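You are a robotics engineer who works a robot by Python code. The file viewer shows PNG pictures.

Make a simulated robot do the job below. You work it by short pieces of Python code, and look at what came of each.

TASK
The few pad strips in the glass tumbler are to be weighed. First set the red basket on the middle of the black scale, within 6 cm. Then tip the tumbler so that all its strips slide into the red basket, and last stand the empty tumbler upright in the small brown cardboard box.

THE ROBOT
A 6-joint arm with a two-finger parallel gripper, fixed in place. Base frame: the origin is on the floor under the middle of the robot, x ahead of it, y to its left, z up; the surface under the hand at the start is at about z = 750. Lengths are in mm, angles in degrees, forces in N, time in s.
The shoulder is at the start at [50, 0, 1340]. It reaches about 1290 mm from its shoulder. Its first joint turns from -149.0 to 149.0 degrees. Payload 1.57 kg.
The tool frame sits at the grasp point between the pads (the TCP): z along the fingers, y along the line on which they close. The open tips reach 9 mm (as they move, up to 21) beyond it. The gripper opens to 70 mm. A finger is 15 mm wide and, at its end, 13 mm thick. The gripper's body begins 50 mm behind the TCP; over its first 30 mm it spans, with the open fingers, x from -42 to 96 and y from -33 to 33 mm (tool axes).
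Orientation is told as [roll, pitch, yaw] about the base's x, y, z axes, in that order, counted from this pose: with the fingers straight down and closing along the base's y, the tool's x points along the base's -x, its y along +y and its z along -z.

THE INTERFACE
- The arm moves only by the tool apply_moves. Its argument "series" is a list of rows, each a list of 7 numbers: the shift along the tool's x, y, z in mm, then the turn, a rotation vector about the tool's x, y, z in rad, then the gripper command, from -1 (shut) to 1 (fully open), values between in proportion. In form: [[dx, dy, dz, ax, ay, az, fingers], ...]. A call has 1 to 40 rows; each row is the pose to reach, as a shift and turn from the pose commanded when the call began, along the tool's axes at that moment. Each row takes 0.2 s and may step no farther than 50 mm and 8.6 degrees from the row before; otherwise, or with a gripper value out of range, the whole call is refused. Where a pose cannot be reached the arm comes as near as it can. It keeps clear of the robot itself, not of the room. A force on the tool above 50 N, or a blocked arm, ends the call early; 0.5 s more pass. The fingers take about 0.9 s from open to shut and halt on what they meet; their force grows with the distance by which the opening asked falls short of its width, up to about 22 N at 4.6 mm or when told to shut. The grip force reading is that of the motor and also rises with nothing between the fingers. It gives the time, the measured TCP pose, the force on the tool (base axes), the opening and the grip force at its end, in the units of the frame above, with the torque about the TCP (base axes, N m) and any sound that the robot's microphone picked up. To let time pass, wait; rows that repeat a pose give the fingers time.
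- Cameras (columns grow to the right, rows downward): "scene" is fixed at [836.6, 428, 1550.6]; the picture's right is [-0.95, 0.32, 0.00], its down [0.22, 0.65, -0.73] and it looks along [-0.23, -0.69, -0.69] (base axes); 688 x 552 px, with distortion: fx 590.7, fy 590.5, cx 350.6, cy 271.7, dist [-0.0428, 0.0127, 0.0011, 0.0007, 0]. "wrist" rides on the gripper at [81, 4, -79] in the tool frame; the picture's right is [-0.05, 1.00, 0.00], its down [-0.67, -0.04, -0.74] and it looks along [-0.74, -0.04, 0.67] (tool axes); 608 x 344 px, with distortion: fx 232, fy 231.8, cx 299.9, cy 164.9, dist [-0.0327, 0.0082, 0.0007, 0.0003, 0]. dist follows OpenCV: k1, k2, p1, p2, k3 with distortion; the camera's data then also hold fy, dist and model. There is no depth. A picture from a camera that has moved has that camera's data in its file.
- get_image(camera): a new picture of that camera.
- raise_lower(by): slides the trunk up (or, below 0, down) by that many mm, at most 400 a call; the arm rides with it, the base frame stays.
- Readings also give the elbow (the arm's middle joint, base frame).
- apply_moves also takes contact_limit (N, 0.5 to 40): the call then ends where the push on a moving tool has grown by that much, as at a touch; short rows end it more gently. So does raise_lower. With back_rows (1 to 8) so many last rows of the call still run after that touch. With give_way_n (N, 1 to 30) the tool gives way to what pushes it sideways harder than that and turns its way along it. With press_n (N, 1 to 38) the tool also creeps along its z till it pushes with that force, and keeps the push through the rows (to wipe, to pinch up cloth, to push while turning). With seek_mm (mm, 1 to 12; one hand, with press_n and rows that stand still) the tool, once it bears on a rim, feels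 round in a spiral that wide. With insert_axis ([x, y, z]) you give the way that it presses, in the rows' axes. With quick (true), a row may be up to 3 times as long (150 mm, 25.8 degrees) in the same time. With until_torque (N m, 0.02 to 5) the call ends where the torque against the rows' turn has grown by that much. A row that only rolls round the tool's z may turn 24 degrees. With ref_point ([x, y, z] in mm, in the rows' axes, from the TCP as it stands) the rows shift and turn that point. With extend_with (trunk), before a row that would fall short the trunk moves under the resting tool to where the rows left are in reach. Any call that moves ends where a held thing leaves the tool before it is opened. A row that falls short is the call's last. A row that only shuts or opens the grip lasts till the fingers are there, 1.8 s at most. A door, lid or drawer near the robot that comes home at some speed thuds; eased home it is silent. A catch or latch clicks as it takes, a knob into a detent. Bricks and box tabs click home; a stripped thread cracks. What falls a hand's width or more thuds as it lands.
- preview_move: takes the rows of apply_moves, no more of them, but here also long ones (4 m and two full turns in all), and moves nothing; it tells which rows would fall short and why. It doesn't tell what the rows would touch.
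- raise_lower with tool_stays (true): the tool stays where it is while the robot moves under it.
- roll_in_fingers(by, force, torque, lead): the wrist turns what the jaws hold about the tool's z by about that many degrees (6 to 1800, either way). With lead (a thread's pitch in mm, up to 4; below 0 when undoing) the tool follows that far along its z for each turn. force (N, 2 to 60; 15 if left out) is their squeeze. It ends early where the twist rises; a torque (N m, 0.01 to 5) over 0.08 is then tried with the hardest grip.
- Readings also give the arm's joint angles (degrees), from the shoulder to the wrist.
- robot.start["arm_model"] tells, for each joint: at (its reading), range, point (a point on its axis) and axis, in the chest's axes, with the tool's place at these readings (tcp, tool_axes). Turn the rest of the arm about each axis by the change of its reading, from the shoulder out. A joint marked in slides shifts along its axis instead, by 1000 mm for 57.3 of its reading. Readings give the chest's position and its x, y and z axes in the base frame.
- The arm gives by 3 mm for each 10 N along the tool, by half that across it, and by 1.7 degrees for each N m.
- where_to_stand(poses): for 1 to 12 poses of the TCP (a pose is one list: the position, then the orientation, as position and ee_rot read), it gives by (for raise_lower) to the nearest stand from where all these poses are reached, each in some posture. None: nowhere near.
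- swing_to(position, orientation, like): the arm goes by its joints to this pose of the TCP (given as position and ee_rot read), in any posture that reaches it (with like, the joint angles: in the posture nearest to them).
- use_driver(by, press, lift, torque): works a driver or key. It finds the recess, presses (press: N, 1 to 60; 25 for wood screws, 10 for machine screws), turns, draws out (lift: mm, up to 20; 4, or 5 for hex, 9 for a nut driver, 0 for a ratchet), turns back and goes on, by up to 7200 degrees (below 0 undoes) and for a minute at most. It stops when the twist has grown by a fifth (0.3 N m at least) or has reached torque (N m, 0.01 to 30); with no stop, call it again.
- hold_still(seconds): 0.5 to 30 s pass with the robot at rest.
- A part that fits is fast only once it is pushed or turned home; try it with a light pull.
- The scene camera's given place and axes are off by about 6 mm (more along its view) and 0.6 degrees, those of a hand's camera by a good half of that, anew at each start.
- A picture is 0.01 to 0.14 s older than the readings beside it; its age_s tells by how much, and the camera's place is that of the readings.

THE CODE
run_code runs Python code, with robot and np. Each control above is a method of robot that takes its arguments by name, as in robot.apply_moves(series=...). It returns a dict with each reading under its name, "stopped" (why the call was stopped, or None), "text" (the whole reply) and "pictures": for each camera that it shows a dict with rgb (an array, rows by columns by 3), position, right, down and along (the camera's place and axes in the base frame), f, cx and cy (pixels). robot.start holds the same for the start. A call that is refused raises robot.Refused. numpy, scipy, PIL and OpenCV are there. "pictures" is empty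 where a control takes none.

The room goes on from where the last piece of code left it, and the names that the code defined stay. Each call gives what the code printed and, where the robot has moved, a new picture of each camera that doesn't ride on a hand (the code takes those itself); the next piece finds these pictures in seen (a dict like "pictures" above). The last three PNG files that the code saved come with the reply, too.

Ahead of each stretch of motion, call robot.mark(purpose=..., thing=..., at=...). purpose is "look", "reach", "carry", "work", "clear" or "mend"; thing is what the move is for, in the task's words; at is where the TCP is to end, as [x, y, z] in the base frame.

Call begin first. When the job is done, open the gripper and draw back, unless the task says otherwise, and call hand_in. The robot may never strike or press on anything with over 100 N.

Request:
begin()

```text
The code runs in /workdir/runs/start0.
clock: 0.0
position: [687.2, -366.4, 1154.0]
ee_rot: [0.0, 0.0, 0.0]
ft_force: [1.4, -0.2, 0.3]
ft_torque: [0.01, 0.01, -0.01]
gripper_width: 69.7
grip_force: 0.0
joint angles: [29.9, 0.0, 7.2, 7.4, 0.0, -90.0, -29.9]
elbow: [599.6, -314.8, 1339.3]
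trunk travel left (down, up): [-835.0, 135.0]
chest position: [-0.0, -0.3, 1341.3]
chest axes: [[1.0, 0.0, -0.0001], [0.0, 1.0, 0.0], [0.0001, 0.0, 1.0]]
at 0 s; pictures: scene
```

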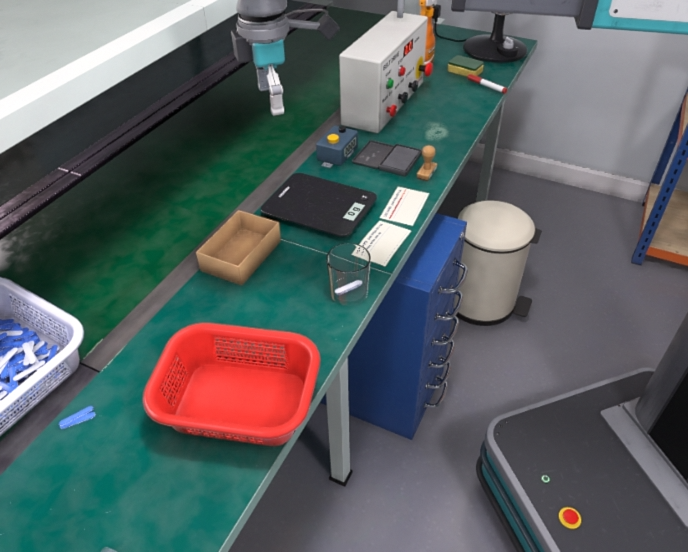

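```python
import numpy as np, cv2
from PIL import Image
print(robot.start.keys())
for k,v in robot.start.items():
    if k not in('pictures',): print(k,v)
s=robot.get_image(camera='scene'); w=robot.get_image(camera='wrist')
S=s['pictures']['scene']; W=w['pictures']['wrist']
for P in (S,W):
    print({k:v for k,v in P.items() if k!='rgb'})
Image.fromarray(S['rgb']).resize((1376*1,1104),Image.LANCZOS).save('s.png')
Image.fromarray(W['rgb']).resize((1216,688),Image.LANCZOS).save('w.png')
```

```text
dict_keys(['stopped', 'text', 'clock', 'position', 'ee_rot', 'ft_force', 'ft_torque', 'gripper_width', 'grip_force', 'joint angles', 'elbow', 'trunk travel left (down, up)', 'chest position', 'chest axes', 'pictures', 'arm_model'])
stopped None
text clock: 0.0
position: [687.2, -366.4, 1154.0]
ee_rot: [0.0, 0.0, 0.0]
ft_force: [1.4, -0.2, 0.3]
ft_torque: [0.01, 0.01, -0.01]
gripper_width: 69.7
grip_force: 0.0
joint angles: [29.9, 0.0, 7.2, 7.4, 0.0, -90.0, -29.9]
elbow: [599.6, -314.8, 1339.3]
trunk travel left (down, up): [-835.0, 135.0]
chest position: [-0.0, -0.3, 1341.3]
chest axes: [[1.0, 0.0, -0.0001], [0.0, 1.0, 0.0], [0.0001, 0.0, 1.0]]
clock 0.0
position [687.2, -366.4, 1154.0]
ee_rot [0.0, 0.0, 0.0]
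ft_force [1.4, -0.2, 0.3]
ft_torque [0.01, 0.01, -0.01]
gripper_width 69.7
grip_force 0.0
joint angles [29.9, 0.0, 7.2, 7.4, 0.0, -90.0, -29.9]
elbow [599.6, -314.8, 1339.3]
trunk travel left (down, up) [-835.0, 135.0]
chest position [-0.0, -0.3, 1341.3]
chest axes [[1.0, 0.0, -0.0001], [0.0, 1.0, 0.0], [0.0001, 0.0, 1.0]]
arm_model {'at': [29.91, 0.0, 7.24, 7.37, -0.01, -89.98, -29.91], 'range': [[-147.0, 147.0], [0.0, 0.0], [0.0, 18.0], [0.0, 18.0], [-164.0, 164.0], [-115.0, 115.0], [-172.0, 172.0]], 'point': [[49.9, 0.0, -109.8], [49.9, 0.0, 0.2], [471.4, -242.5, 0.2], [600.3, -316.7, 0.2], [600.3, -316.7, 0.2], [687.0, -366.5, 0.2], [687.0, -366.5, -64.8]], 'axis': [[0.0001, 0.0, -1.0], [0.0, 0.0, 0.0], [0.8668, -0.4987, 0.0001], [0.8668, -0.4987, 0.0001], [0.8668, -0.4987, 0.0001], [-0.4987, -0.8668, 0.0001], [0.0004, -0.0003, -1.0]], 'slides': [False, False, True, True, False, False, False], 'tcp': [687.0, -366.6, -185.9], 'tool_axes': [[-1.0, 0.0, -0.0004], [0.0, 1.0, -0.0003], [0.0004, -0.0003, -1.0]]}
{'position': array([ 836.6,  428. , 1550.6]), 'right': array([-0.9482,  0.3178,  0.    ]), 'down': array([ 0.2187,  0.6527, -0.7254]), 'along': array([-0.2305, -0.6878, -0.6884]), 'f': 590.7, 'cx': 350.6, 'cy': 271.7, 'fy': 590.5, 'dist': array([-0.0428,  0.0127,  0.0011,  0.0007,  0.    ]), 'model': 'radial', 'age_s': 0.13}
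{'position': array([ 606.4, -360.7, 1233.6]), 'right': array([ 5.340e-02,  9.986e-01, -5.000e-04]), 'down': array([ 0.6668, -0.0353,  0.7444]), 'along': array([ 0.7434, -0.0401, -0.6677]), 'f': 232.0, 'cx': 299.9, 'cy': 164.9, 'fy': 231.8, 'dist': array([-0.0327,  0.0082,  0.0007,  0.0003,  0.    ]), 'model': 'radial', 'age_s': 0.113}
at 0 s; pictures: s.png, w.png
```

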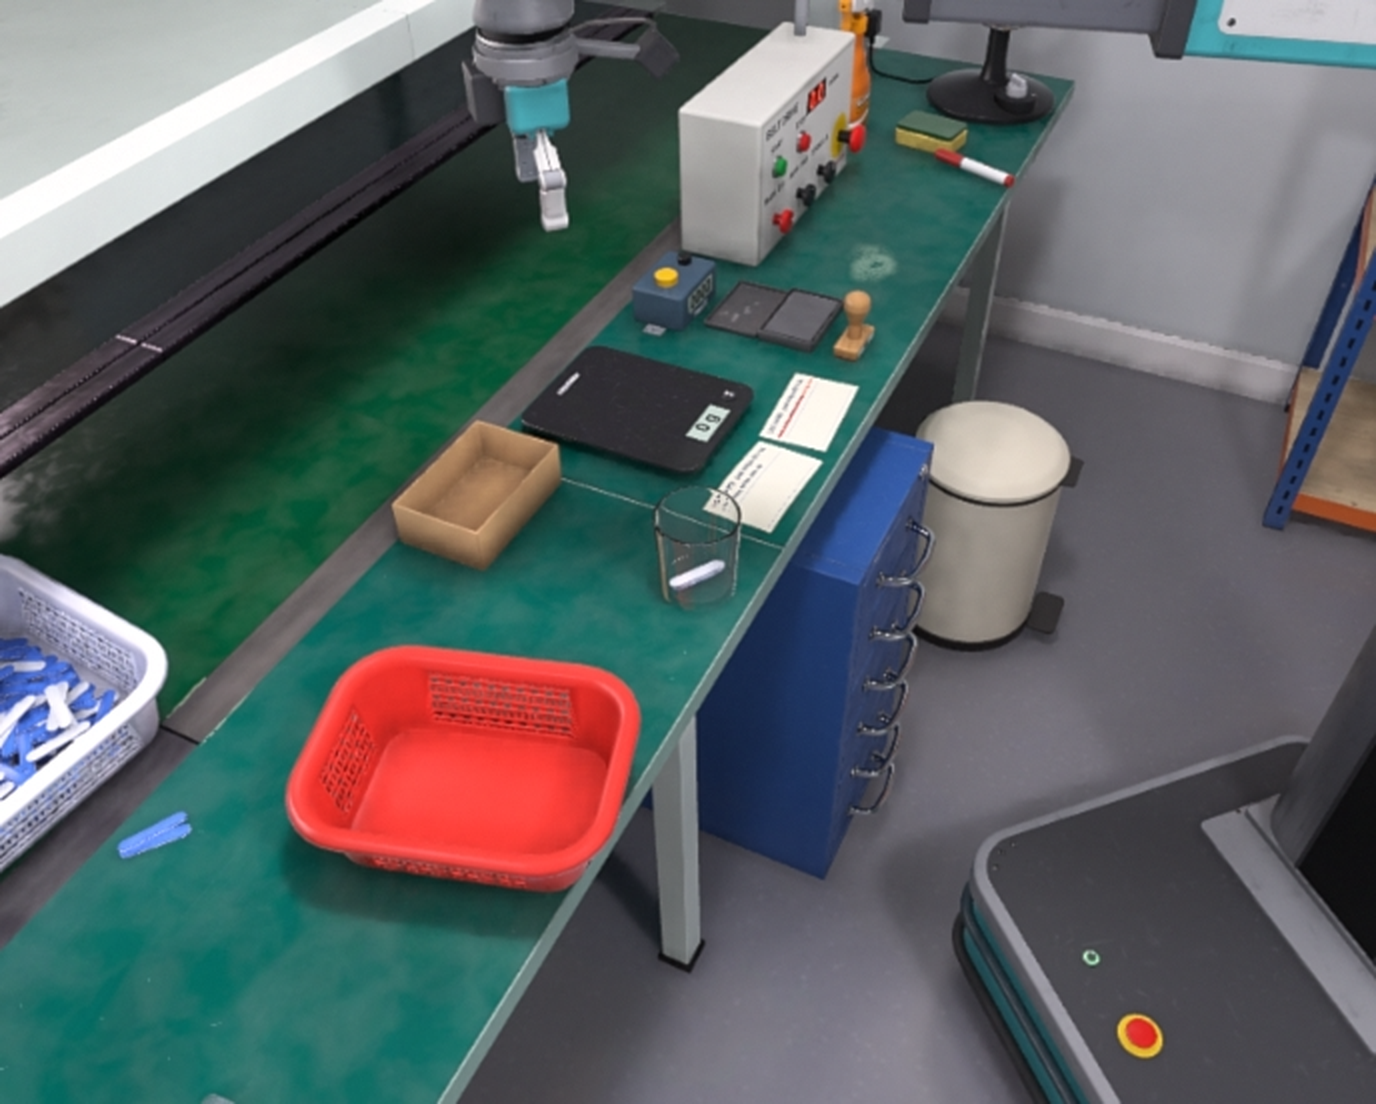

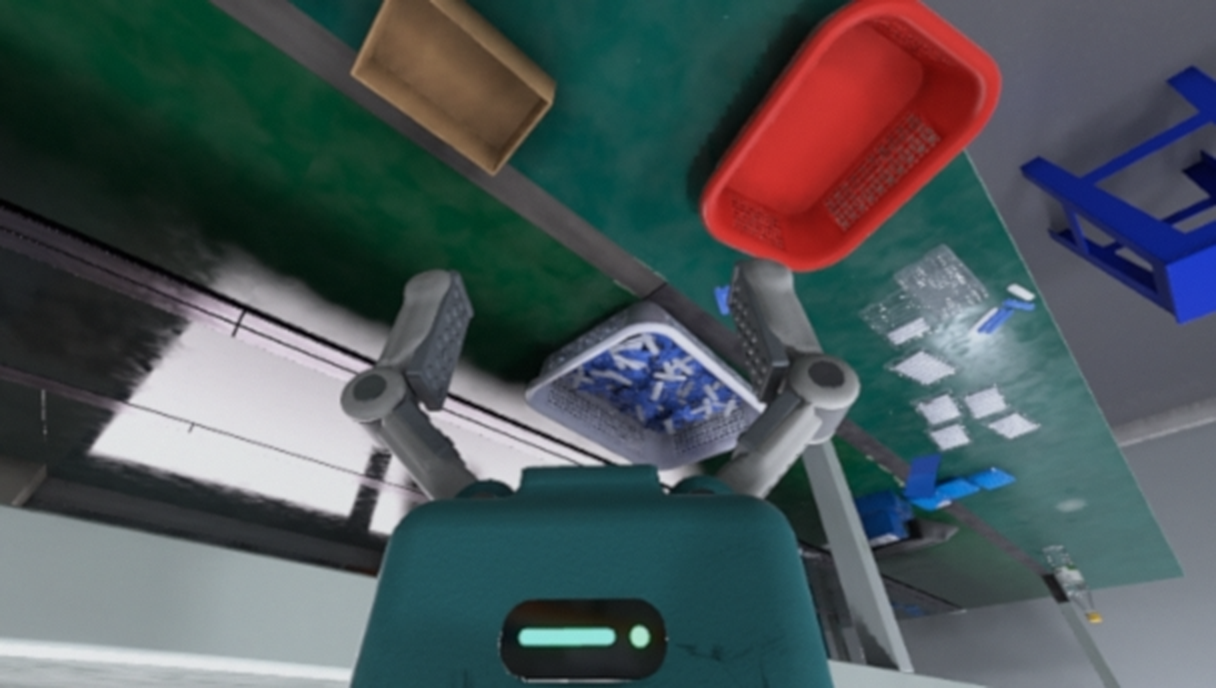

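```python
def K(P): return np.array([[P['f'],0,P['cx']],[0,P['fy'],P['cy']],[0,0,1.]])
def Rm(P): return np.array([P['right'],P['down'],P['along']])
def ray(P,u,v):
    x=cv2.undistortPoints(np.array([[[u,v]]],float),K(P),np.array(P['dist']))[0,0]
    d=Rm(P).T@np.array([x[0],x[1],1]); return d/np.linalg.norm(d)
def onz(P,u,v,z):
    d=ray(P,u,v); o=np.array(P['position']); return o+d*(z-o[2])/d[2]
def proj(P,X):
    X=np.atleast_2d(np.array(X,float)); c=(X-np.array(P['position']))@Rm(P).T
    return cv2.projectPoints(c,np.zeros(3),np.zeros(3),K(P),np.array(P['dist']))[0][:,0]
def tri(obs):
    A=np.zeros((3,3));b=np.zeros(3)
    for P,u,v in obs:
        d=ray(P,u,v);M=np.eye(3)-np.outer(d,d);A+=M;b+=M@np.array(P['position'])
    X=np.linalg.solve(A,b)
    return X,[np.round(proj(P,X)[0]-[u,v],1) for P,u,v in obs]
def crop(P,x0,y0,x1,y1,k,name,pts=None,grid=20,gain=1.0):
    im=P['rgb'][y0:y1,x0:x1]
    im=cv2.resize(im,None,fx=k,fy=k,interpolation=cv2.INTER_CUBIC)
    if gain!=1: im=np.clip(255*(im/255.)**(1/gain),0,255).astype(np.uint8)
    im=np.ascontiguousarray(im)
    if grid:
        for x in range((x0//grid+1)*grid,x1,grid):
            X=int((x-x0+.5)*k); cv2.line(im,(X,0),(X,12),(255,255,0),1); cv2.putText(im,str(x),(X-12,26),0,0.45,(255,255,0),1)
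        for y in range((y0//grid+1)*grid,y1,grid):
            Y=int((y-y0+.5)*k); cv2.line(im,(0,Y),(12,Y),(255,255,0),1); cv2.putText(im,str(y),(14,Y+4),0,0.45,(255,255,0),1)
    if pts is not None:
        for p in pts:
            cv2.circle(im,(int(round((p[0]-x0+.5)*k)),int(round((p[1]-y0+.5)*k))),2,(255,255,0),-1)
    Image.fromarray(im).save(name)
np.set_printoptions(precision=2,suppress=True)
S0,W0=S,W
crop(S,310,225,390,320,11,'a.png',grid=10)
crop(S,130,305,340,460,6,'b.png')
crop(S,185,115,450,295,5,'c.png')
```

```text
at 0 s; pictures: a.png, b.png, c.png
```

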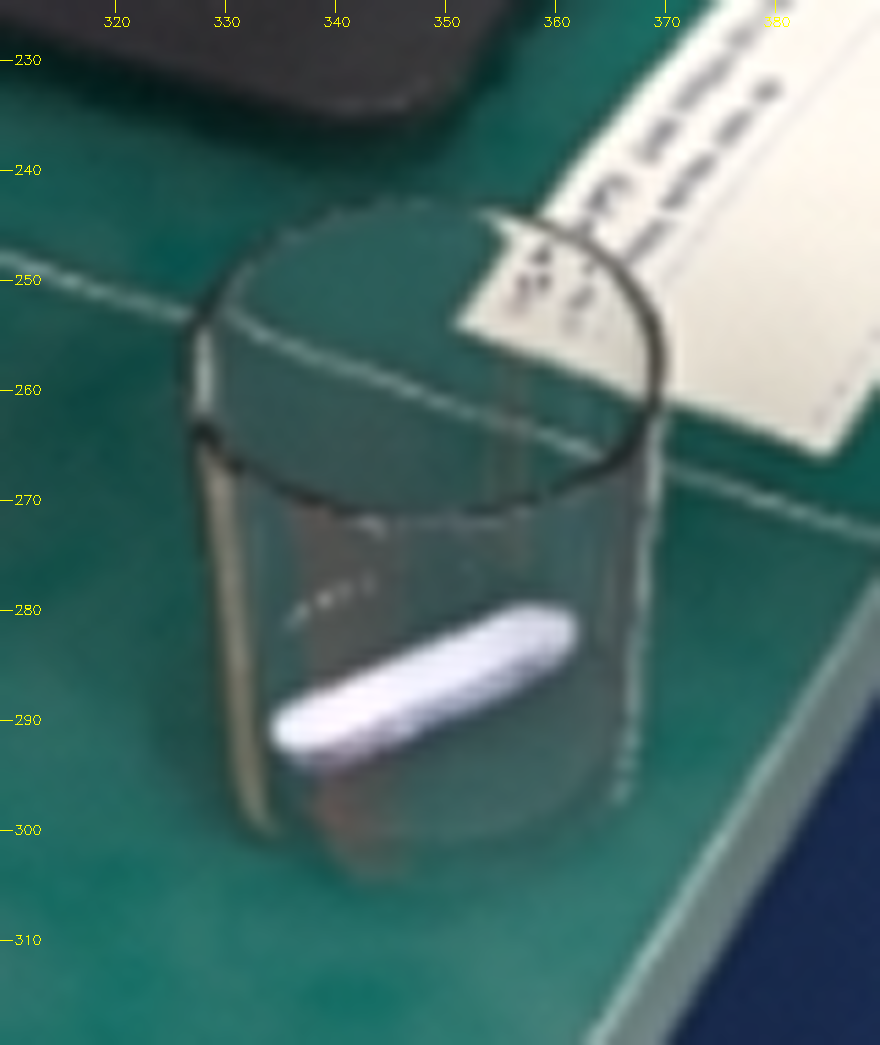

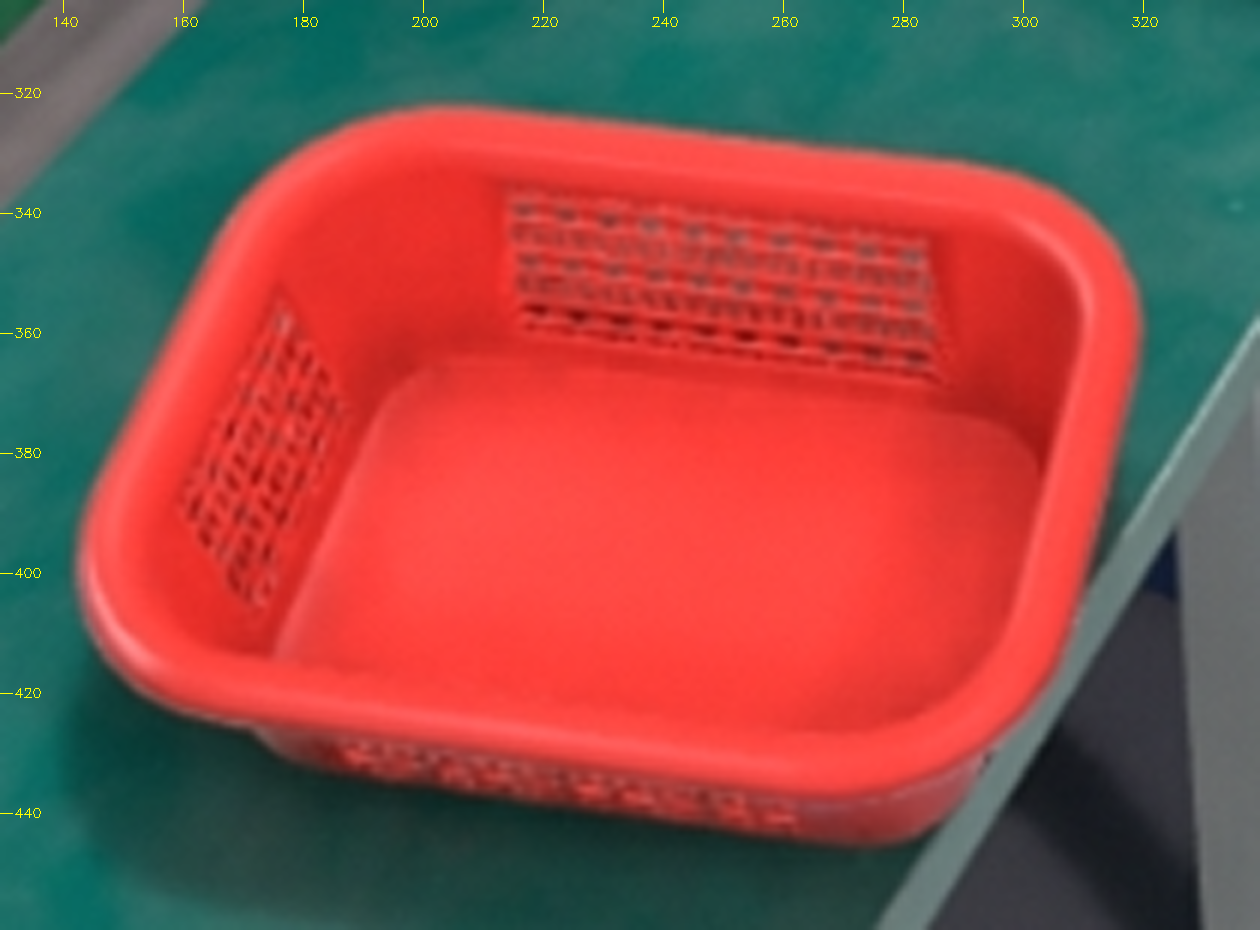

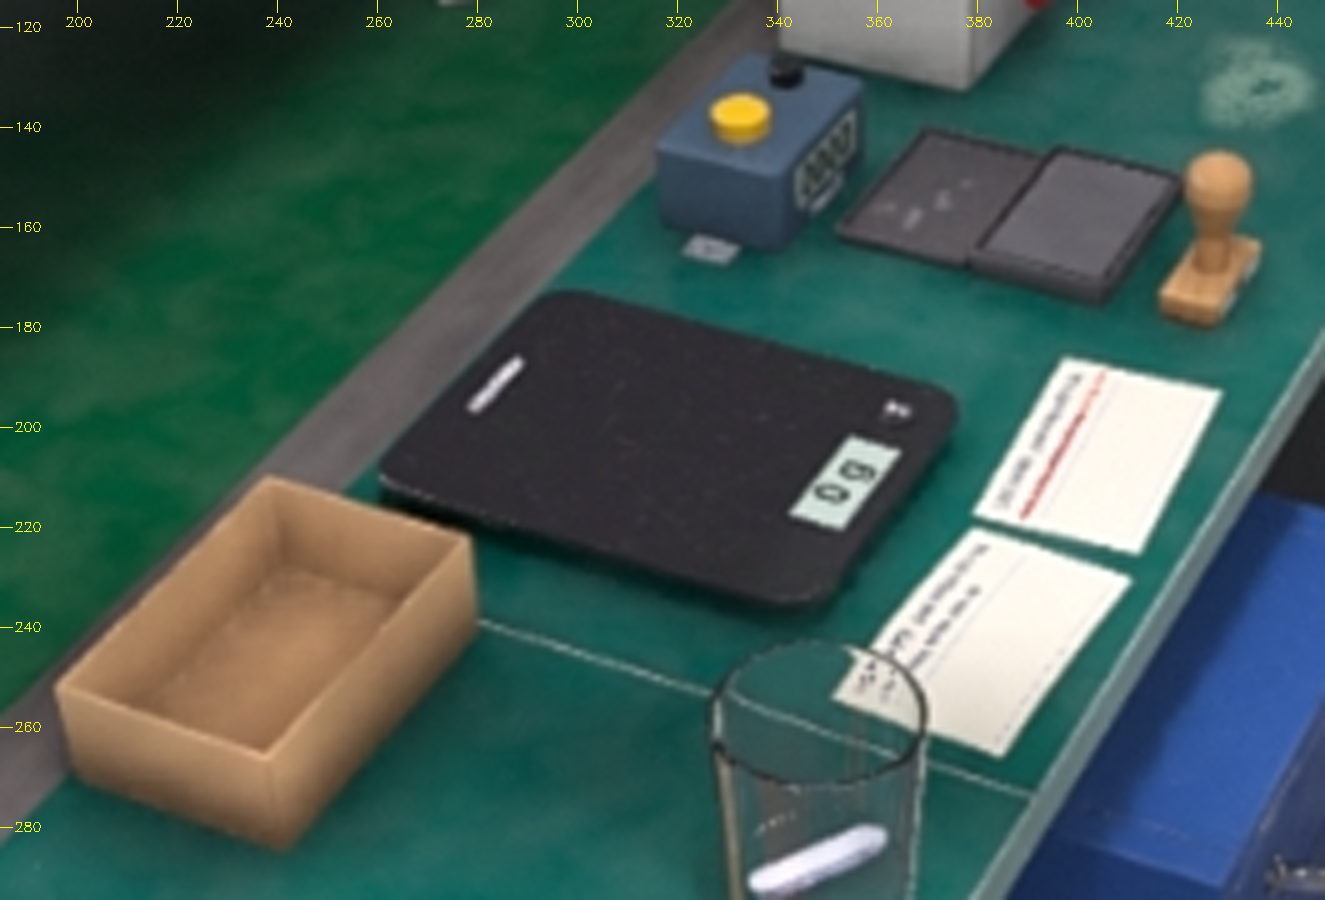

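```python
crop(W,160,0,300,100,8,'a.png',grid=10)
crop(W,335,0,515,150,7,'b.png',grid=10)
for n,(u,v) in dict(boxb1=(241,284.5),boxb2=(199.5,270),boxb3=(280,240),tumbc=(348.5,293),edge1=(391,273),edge2=(276,459),far1=(185,282),far2=(316,149),ctr=(340,164),stamp=(427,178),pad1=(352,162),pad2=(405,175),ctl=(378,132),ctl2=(340,124)).items():
    print(n,onz(S,u,v,750))
for z in (765,770):
  for n,(u,v) in dict(a=(257,210),b=(294.5,170),c=(380,193),d=(349,237)).items(): print(z,n,onz(S,u,v,z))
```

```text
boxb1 [ 780.31 -405.12  750.  ]
boxb2 [ 850.84 -471.81  750.  ]
boxb3 [ 677.81 -510.07  750.  ]
tumbc [ 590.96 -317.5   750.  ]
edge1 [ 494.46 -343.17  750.  ]
edge2 [801.33 -25.06 750.  ]
far1 [ 882.47 -446.64  750.  ]
far2 [ 508.23 -827.44  750.  ]
ctr [ 471.6  -742.76  750.  ]
stamp [ 294.34 -620.44  750.  ]
pad1 [ 440.98 -741.83  750.  ]
pad2 [ 339.07 -648.49  750.  ]
ctl [ 330.29 -856.    750.  ]
ctl2 [ 412.39 -927.69  750.  ]
765 a [ 704.69 -606.72  765.  ]
765 b [ 588.32 -730.86  765.  ]
765 c [ 429.04 -579.99  765.  ]
765 d [ 543.67 -456.47  765.  ]
770 a [ 705.53 -600.13  770.  ]
770 b [ 589.9  -723.48  770.  ]
770 c [ 431.63 -573.57  770.  ]
770 d [ 545.54 -450.84  770.  ]
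at 0 s; pictures: a.png, b.png
```

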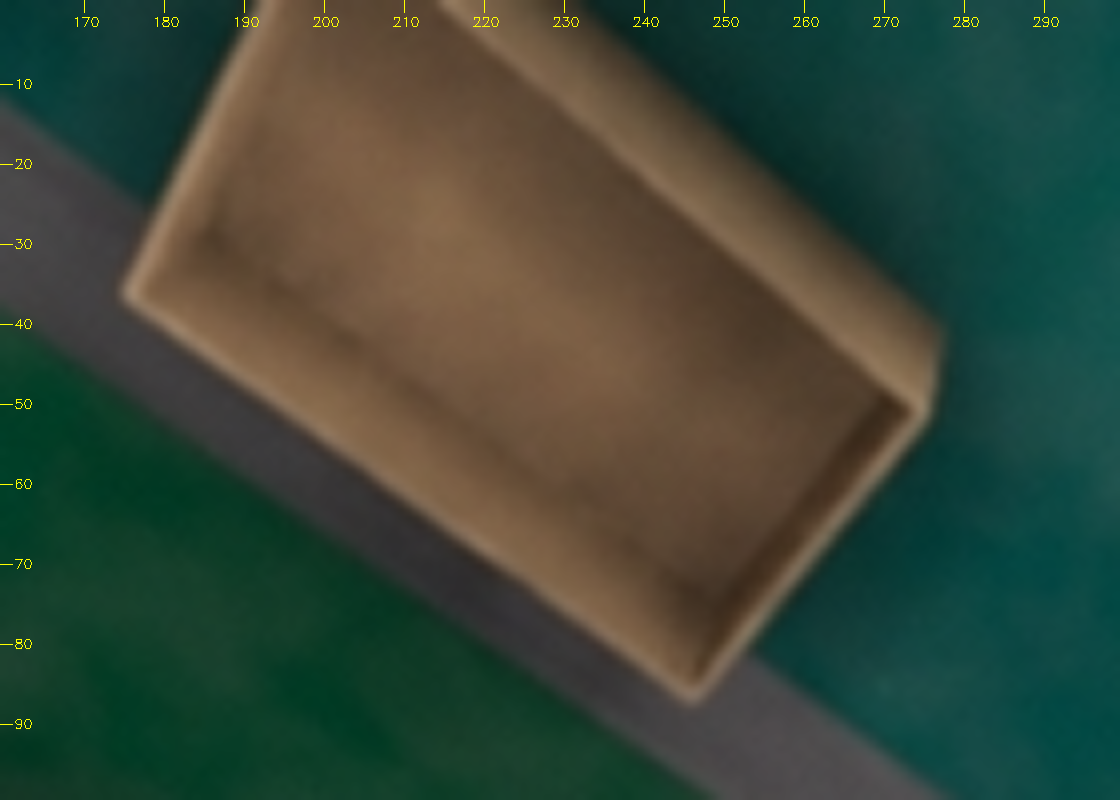

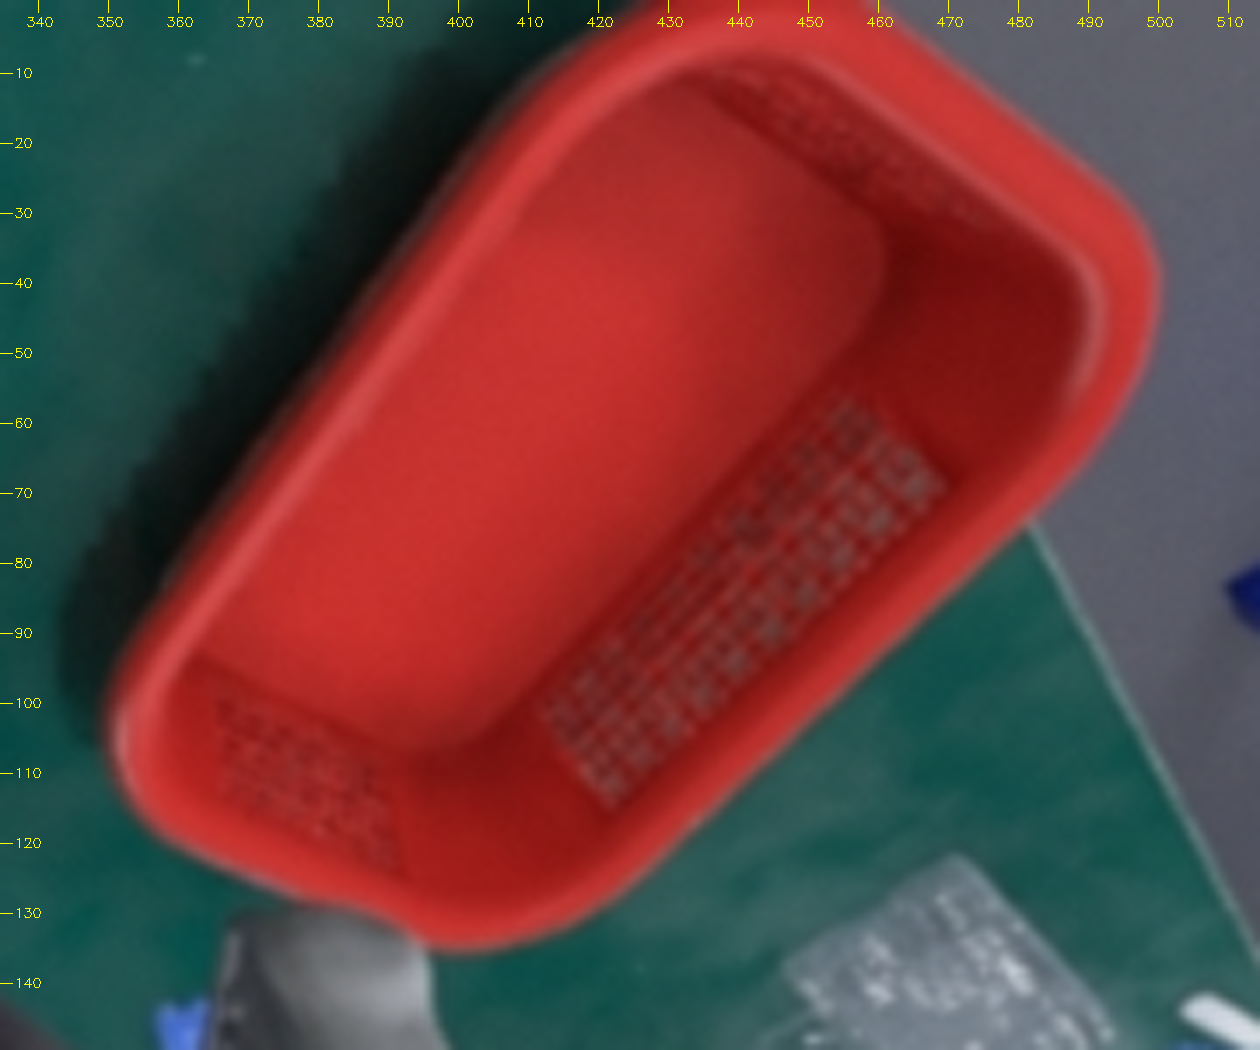

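```python
for a,b in [((238.3,210),(175,36)),((195.7,252),(246,87)),((238.5,265.7),(275.5,51)),((241,284.5),(277.7,41))]:
    print(tri([(S,*a),(W,*b)]))
def redmask(P):
    im=P['rgb'].astype(int); m=((im[...,0]-im[...,1]>60)&(im[...,0]-im[...,2]>60)&(im[...,0]>1.8*im[...,1])).astype(np.uint8)
    m=cv2.morphologyEx(m,cv2.MORPH_CLOSE,np.ones((3,3)))
    cs,_=cv2.findContours(m,cv2.RETR_EXTERNAL,cv2.CHAIN_APPROX_NONE)
    return max(cs,key=cv2.contourArea)[:,0]
cS=redmask(S); cW=redmask(W)
def ortho(P,z,x0,x1,y0,y1,k=2):
    # picture: right = -y , up = +x
    xs=np.arange(x1,x0,-1/k); ys=np.arange(y1,y0,-1/k)
    X,Y=np.meshgrid(xs,ys,indexing='ij')
    uv=proj(P,np.stack([X.ravel(),Y.ravel(),np.full(X.size,z)],1)).reshape(X.shape+(2,)).astype(np.float32)
    im=cv2.remap(P['rgb'],uv[...,0],uv[...,1],cv2.INTER_CUBIC)
    for x in range(int(np.ceil(x0/50)*50),int(x1),50):
        r=int((x1-x)*k); cv2.putText(im,str(x),(2,r+4),0,.4,(255,255,0),1)
        for y in range(int(np.ceil(y0/50)*50),int(y1),50):
            c=int((y1-y)*k); cv2.drawMarker(im,(c,r),(255,255,0),0,7,1)
    for y in range(int(np.ceil(y0/50)*50),int(y1),50):
        c=int((y1-y)*k); cv2.putText(im,str(y),(c-15,12),0,.4,(255,255,0),1)
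    return im
ims=[]
for z in (810,820,830,840):
    im=ortho(S,z,650,1000,-280,70,1.7)
    for u,v in cW:
        p=onz(W,u,v,z); cv2.circle(im,(int((70-p[1])*1.7),int((1000-p[0])*1.7)),1,(255,255,255),-1)
    ims.append(im)
Image.fromarray(np.vstack([np.hstack(ims[:2]),np.hstack(ims[2:])])).save('a.png')
Image.fromarray(ortho(S,750,200,1100,-950,100,1.2)).save('b.png')
```

```text
(array([ 745.46, -595.59,  783.11]), [array([0., 0.]), array([-0. ,  0.1])])
(array([ 851.15, -487.31,  785.72]), [array([-0.7, -0.4]), array([ 0.2, -0.6])])
(array([ 779.06, -415.09,  790.93]), [array([-0.6, -0.2]), array([ 0.2, -0.6])])
(array([ 780.05, -414.67,  741.14]), [array([-0.2, -0.1]), array([ 0.1, -0.2])])
at 0 s; pictures: a.png, b.png
```

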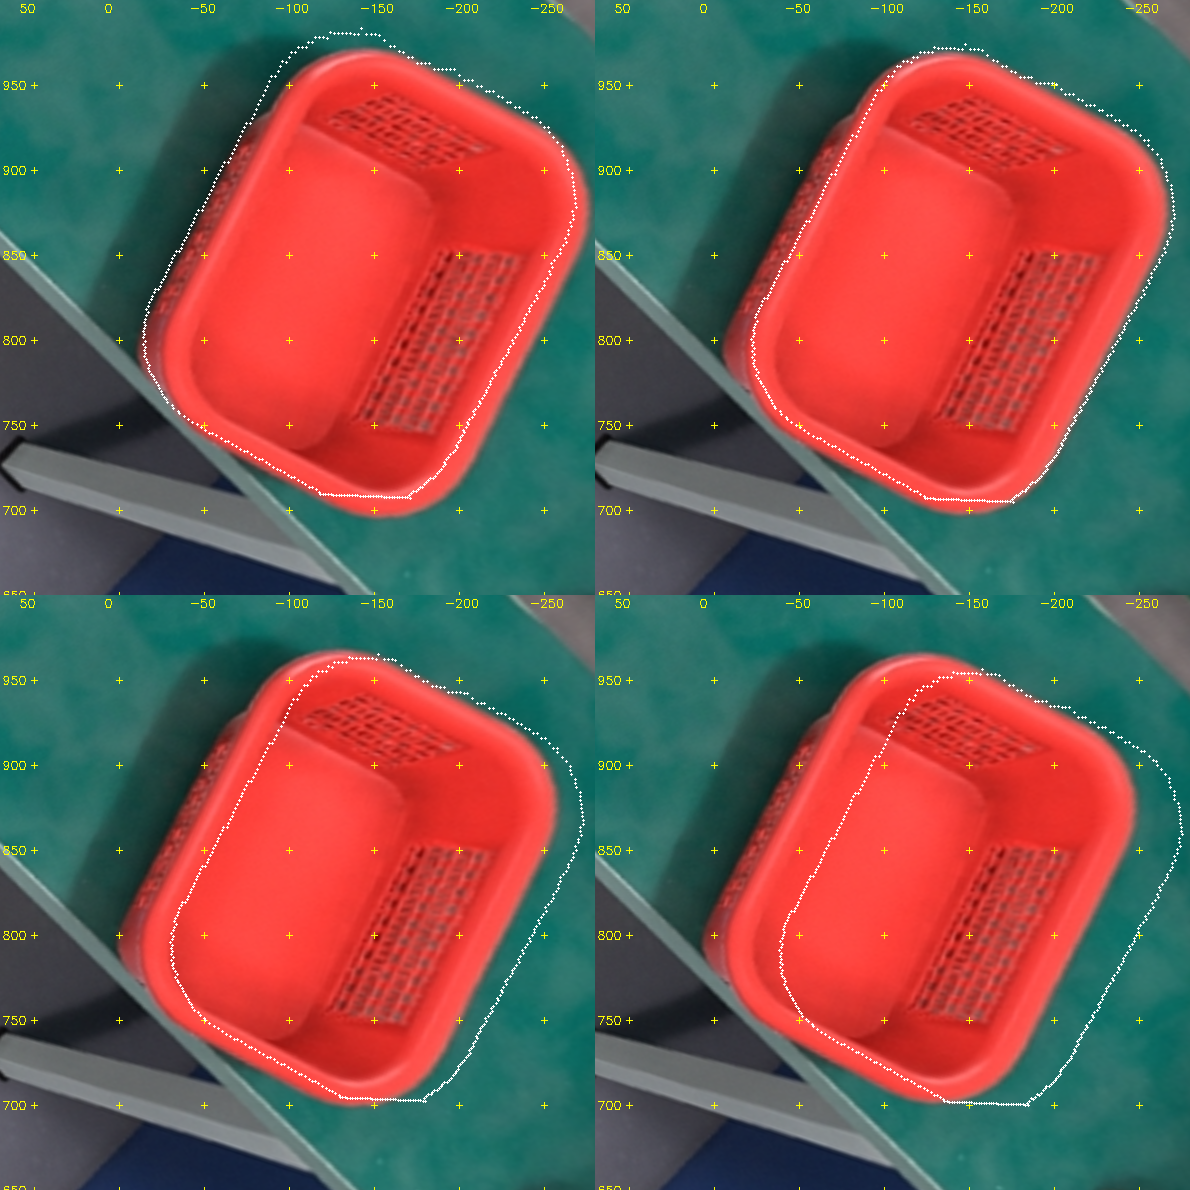

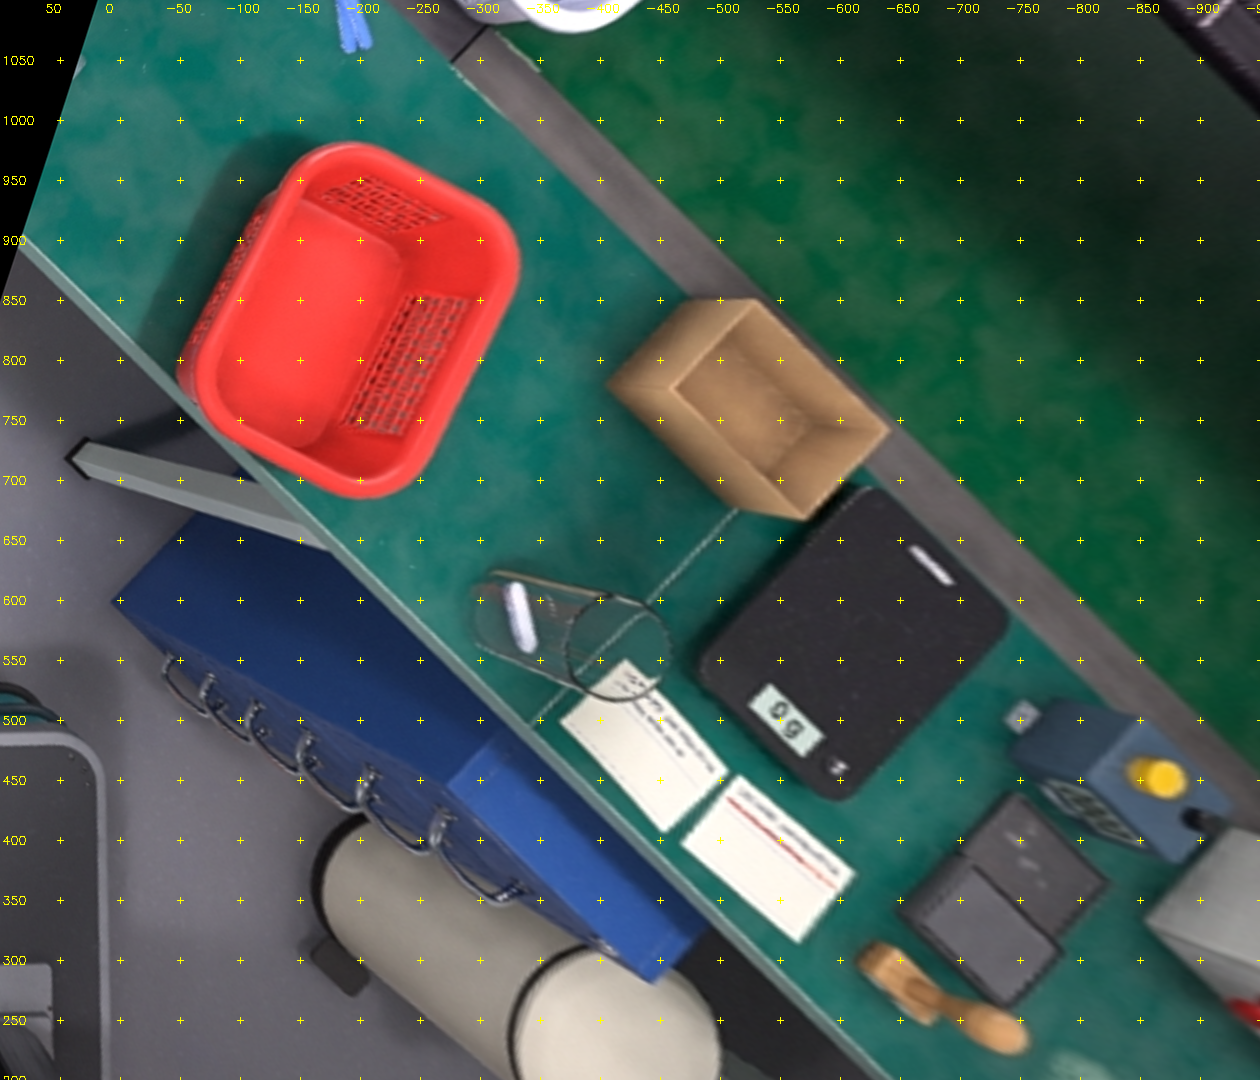

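```python
from scipy.spatial.transform import Rotation as Rot, Slerp
from scipy.optimize import least_squares
R0=np.diag([-1.,1,-1])
def RT(rpy): return Rot.from_euler('xyz',rpy,degrees=True).as_matrix()@R0
def RPY(R): return Rot.from_matrix(R@R0.T).as_euler('xyz',degrees=True)
for dz in (20,40,60,100,250):
    r=robot.preview_move(series=[[0,0,dz,0,0,0,1]]); print(dz,r['text'])
r=robot.preview_move(series=[[-10*i,15*i,25*i,0,0,0.04*i,1] for i in range(1,11)]); print(r['text'])
print(robot.where_to_stand(poses=[[790,-225,800,0,0,-28]])['text'])
# tumbler
def c2(p,x0,y0,k): return (p[0]/k+x0-.5,p[1]/k+y0-.5)
rim=[c2(p,310,225,11) for p in [(186,360),(200,315),(250,255),(330,213),(410,200),(530,220),(600,255),(645,310),(660,370),(640,440),(590,478),(520,505),(440,516),(320,502),(240,470),(203,435)]]
for z in (825,830,835,840,845):
    pts=np.array([onz(S,u,v,z) for u,v in rim])
    f=least_squares(lambda q:np.hypot(pts[:,0]-q[0],pts[:,1]-q[1])-q[2],[590,-320,38]); print(z,f.x,np.std(f.fun))
bot=[c2(p,310,225,11) for p in [(235,770),(262,835),(340,878),(400,888),(500,878),(590,838),(635,780)]]
for z in (742,750):
    pts=np.array([onz(S,u,v,z) for u,v in bot])
    f=least_squares(lambda q:np.hypot(pts[:,0]-q[0],pts[:,1]-q[1])-q[2],[590,-320,38]); print(z,f.x,np.std(f.fun))
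crop(S,220,0,350,130,8,'a.png',grid=10,pts=proj(S,[[687.2,-366.4,1154],[687.2,-366.4+35,1145],[687.2,-366.4-35,1145],[687.2,-366.4+48,1145],W['position']]))
im=ortho(S,750,300,570,-630,-350,4); Image.fromarray(im).rotate(44,Image.BICUBIC).save('b.png')
crop(W,150,110,450,260,4,'c.png',pts=proj(W,[[687.2+dx,-366.4+dy,1154+dz] for dx in(-7.5,7.5) for dy in (-35,35) for dz in (-9,0,20)]))
```

```text
20 would fall short: row 1 (row 1: the arm can't take that pose from this posture; short by 20.0 mm and 0.0 degrees; no clear posture reaches the last pose from here; with extend_with the robot looks for a place from which the rows are in reach)
40 would fall short: row 1 (row 1: the arm can't take that pose from this posture; short by 39.0 mm and 0.0 degrees; no clear posture reaches the last pose from here; with extend_with the robot looks for a place from which the rows are in reach)
60 would fall short: row 1 (row 1: the arm can't take that pose from this posture; short by 60.0 mm and 0.0 degrees; no clear posture reaches the last pose from here; with extend_with the robot looks for a place from which the rows are in reach)
100 would fall short: row 1 (row 1: the arm can't take that pose from this posture; short by 99.0 mm and 0.0 degrees; the last pose is in reach with the trunk moved by -100.0 mm; with extend_with the robot looks for a place from which the rows are in reach)
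250 would fall short: row 1 (row 1: the arm can't take that pose from this posture; short by 249.0 mm and 0.0 degrees; the last pose is in reach with the trunk moved by -250.0 mm; with extend_with the robot looks for a place from which the rows are in reach)
would fall short: row 1, 2, 3, 4, 5, 6, 7, 8, 9, 10 (row 1: the arm can't take that pose from this posture; short by 30.0 mm and 2.0 degrees; the last pose is in reach with the trunk moved by -250.0 mm; with extend_with the robot looks for a place from which the rows are in reach)
by: None
825 [ 585.78 -335.67   39.68] 0.7238992888700015
830 [ 587.51 -330.41   39.41] 0.7189110082135216
835 [ 589.23 -325.15   39.13] 0.7139227275570145
840 [ 590.96 -319.88   38.86] 0.7089344469005544
845 [ 592.69 -314.62   38.59] 0.7039461662440565
742 [ 586.94 -327.87   36.01] 0.7359370951341357
750 [ 589.41 -320.39   35.65] 0.7286559959979372
at 0 s; pictures: scene, a.png, b.png, c.png
```

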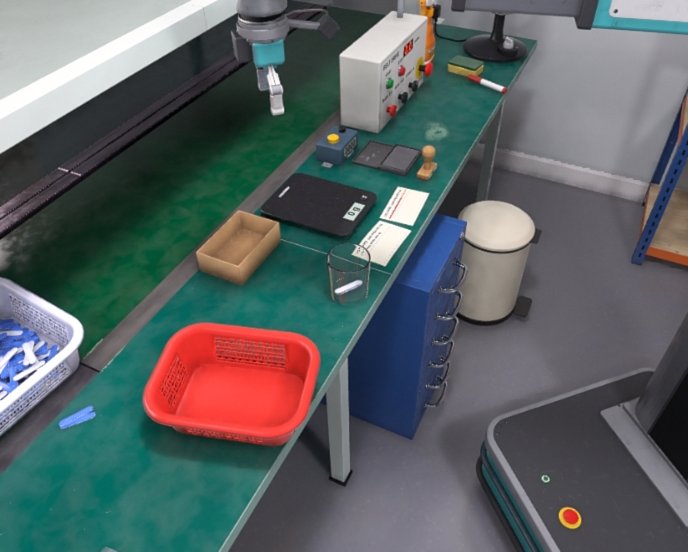

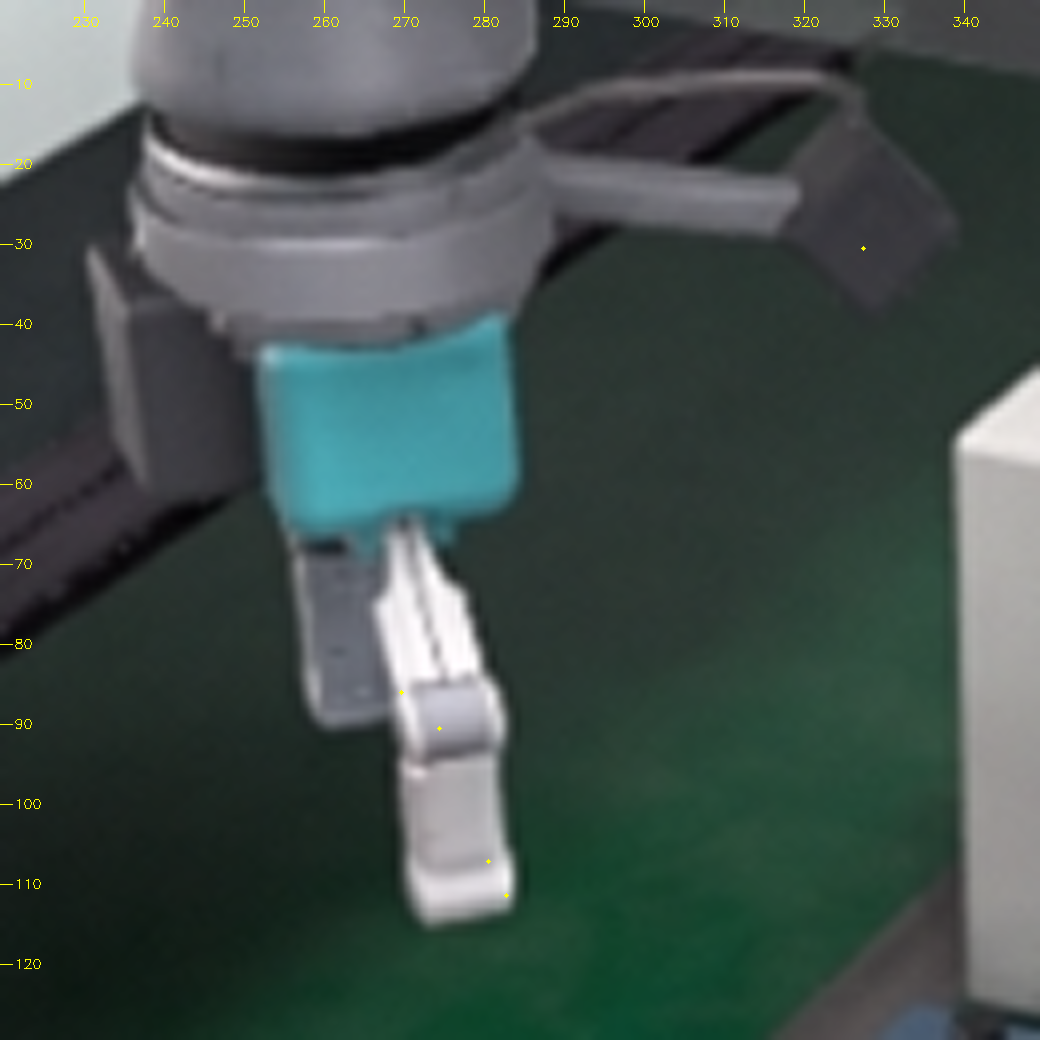

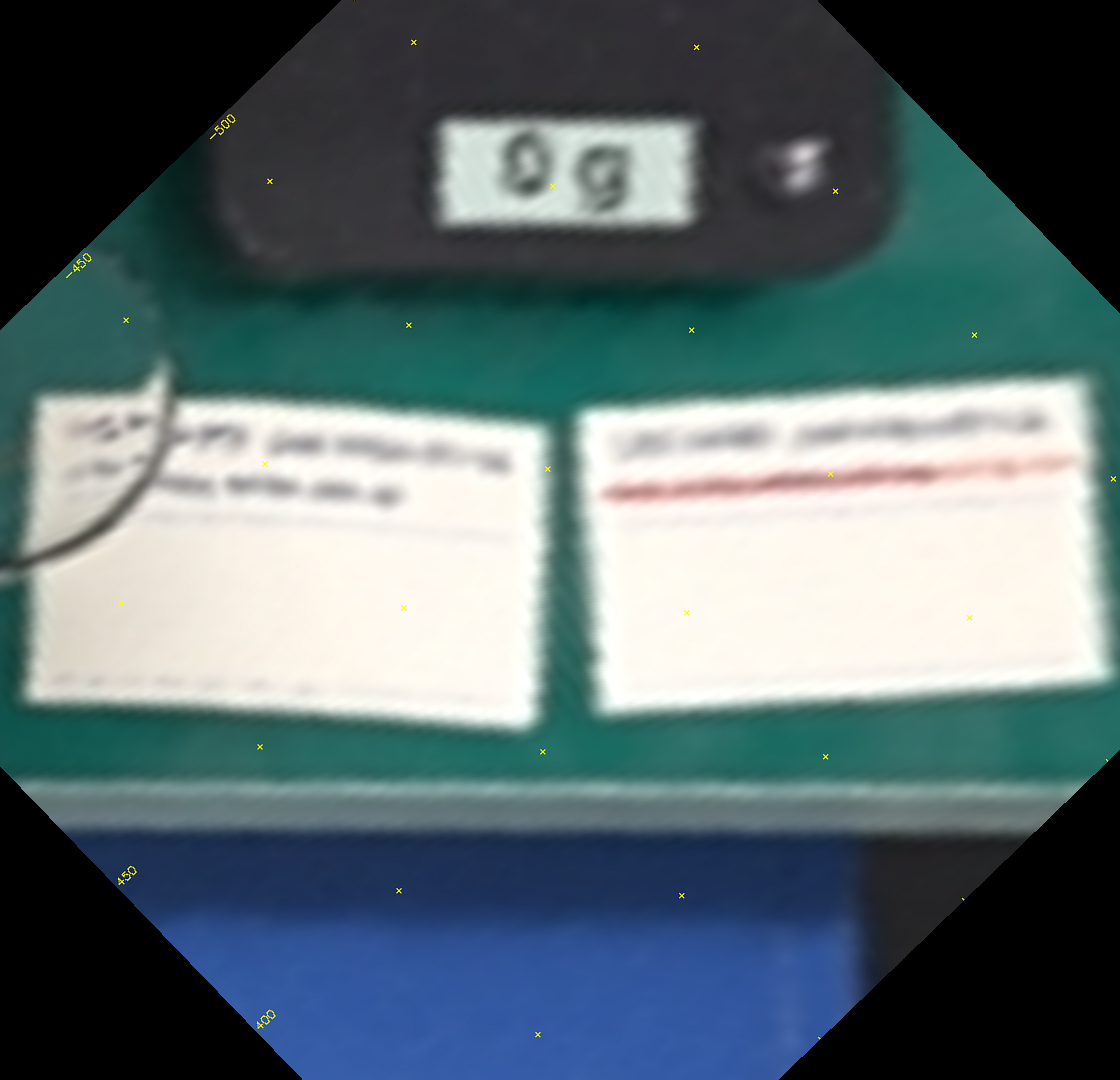

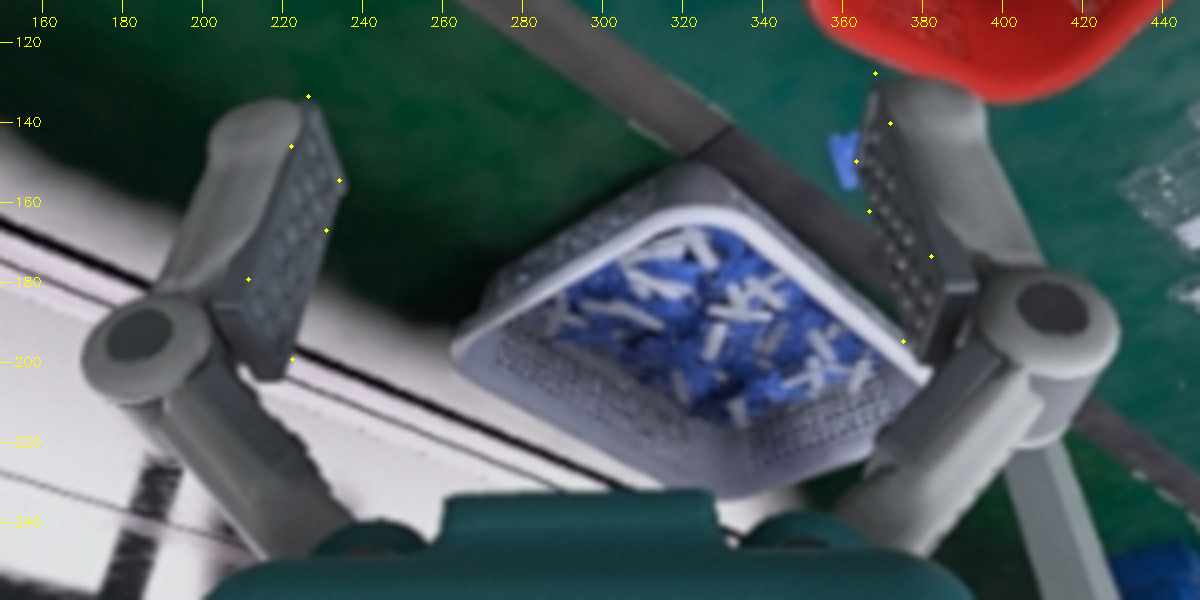

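```python
for z in (804,810,854,904):
    print(z,robot.where_to_stand(poses=[[790,-225,z,0,0,-28]])['text'])
try:
    r=robot.preview_move(series=[[-10*i,15*i,25*i,0,0,0.04*i,1] for i in range(1,11)],extend_with='trunk'); print(r['text'])
except Exception as e: print('E',e)
r=robot.preview_move(series=[[-10*i,15*i,0,0,0,0.04*i,1] for i in range(1,11)]); print(r['text'])
def sd_rr(p,cx,cy,th,a,b,r):
    c,s=np.cos(th),np.sin(th); d=p[:,:2]-[cx,cy]
    q=np.abs(np.stack([d@[c,s],d@[-s,c]],1))-[a-r,b-r]
    return np.linalg.norm(np.maximum(q,0),axis=1)+np.minimum(q.max(1),0)-r
for z in (815,820):
  for P,c in ((S,cS[~((cS[:,1]>424)&(cS[:,0]>168))]),(W,cW[cW[:,1]>1])):
    pts=np.array([onz(P,u,v,z) for u,v in c])
    f=least_squares(lambda q:sd_rr(pts,*q),[833,-143,-.5,125,95,50],loss='soft_l1'); print(z,f.x,np.degrees(f.x[2]),np.std(f.fun))
# lattice corners, floor edge on the far long wall
for z in (745,750):
    print([onz(S,*c2(p,130,305,6),z) for p in [(500,355),(950,410),(375,415),(275,650)]])
```

```text
804 by: None
810 by: None
854 by: -300.0
904 by: None
would fall short: row 1, 2, 3, 4, 5, 6, 7, 8, 9, 10 (row 1: the arm can't take that pose from this posture; short by 30.0 mm and 2.0 degrees; the last pose is in reach with the trunk moved by -250.0 mm; with extend_with the robot looks for a place from which the rows are in reach)
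every row is in reach
815 [ 833.65 -145.2    -0.47  124.67   97.02   57.02] -27.157980179337446 0.5917272165930884
815 [ 839.25 -144.49   -0.49  125.26   98.01   57.14] -28.210601676650178 0.8909398298468499
820 [ 833.67 -141.3    -0.47  123.83   96.36   56.63] -27.157862076539768 0.587703616085689
820 [ 836.47 -147.07   -0.49  123.77   96.84   56.45] -28.21020574579393 0.8802143909511558
[array([ 862.31, -235.47,  745.  ]), array([ 745.35, -176.31,  745.  ]), array([ 899.09, -225.49,  745.  ]), array([ 934.8 , -156.45,  745.  ])]
[array([ 862.15, -231.35,  750.  ]), array([ 745.92, -172.56,  750.  ]), array([ 898.7 , -221.44,  750.  ]), array([ 934.19, -152.82,  750.  ])]
at 0 s; pictures: scene
```

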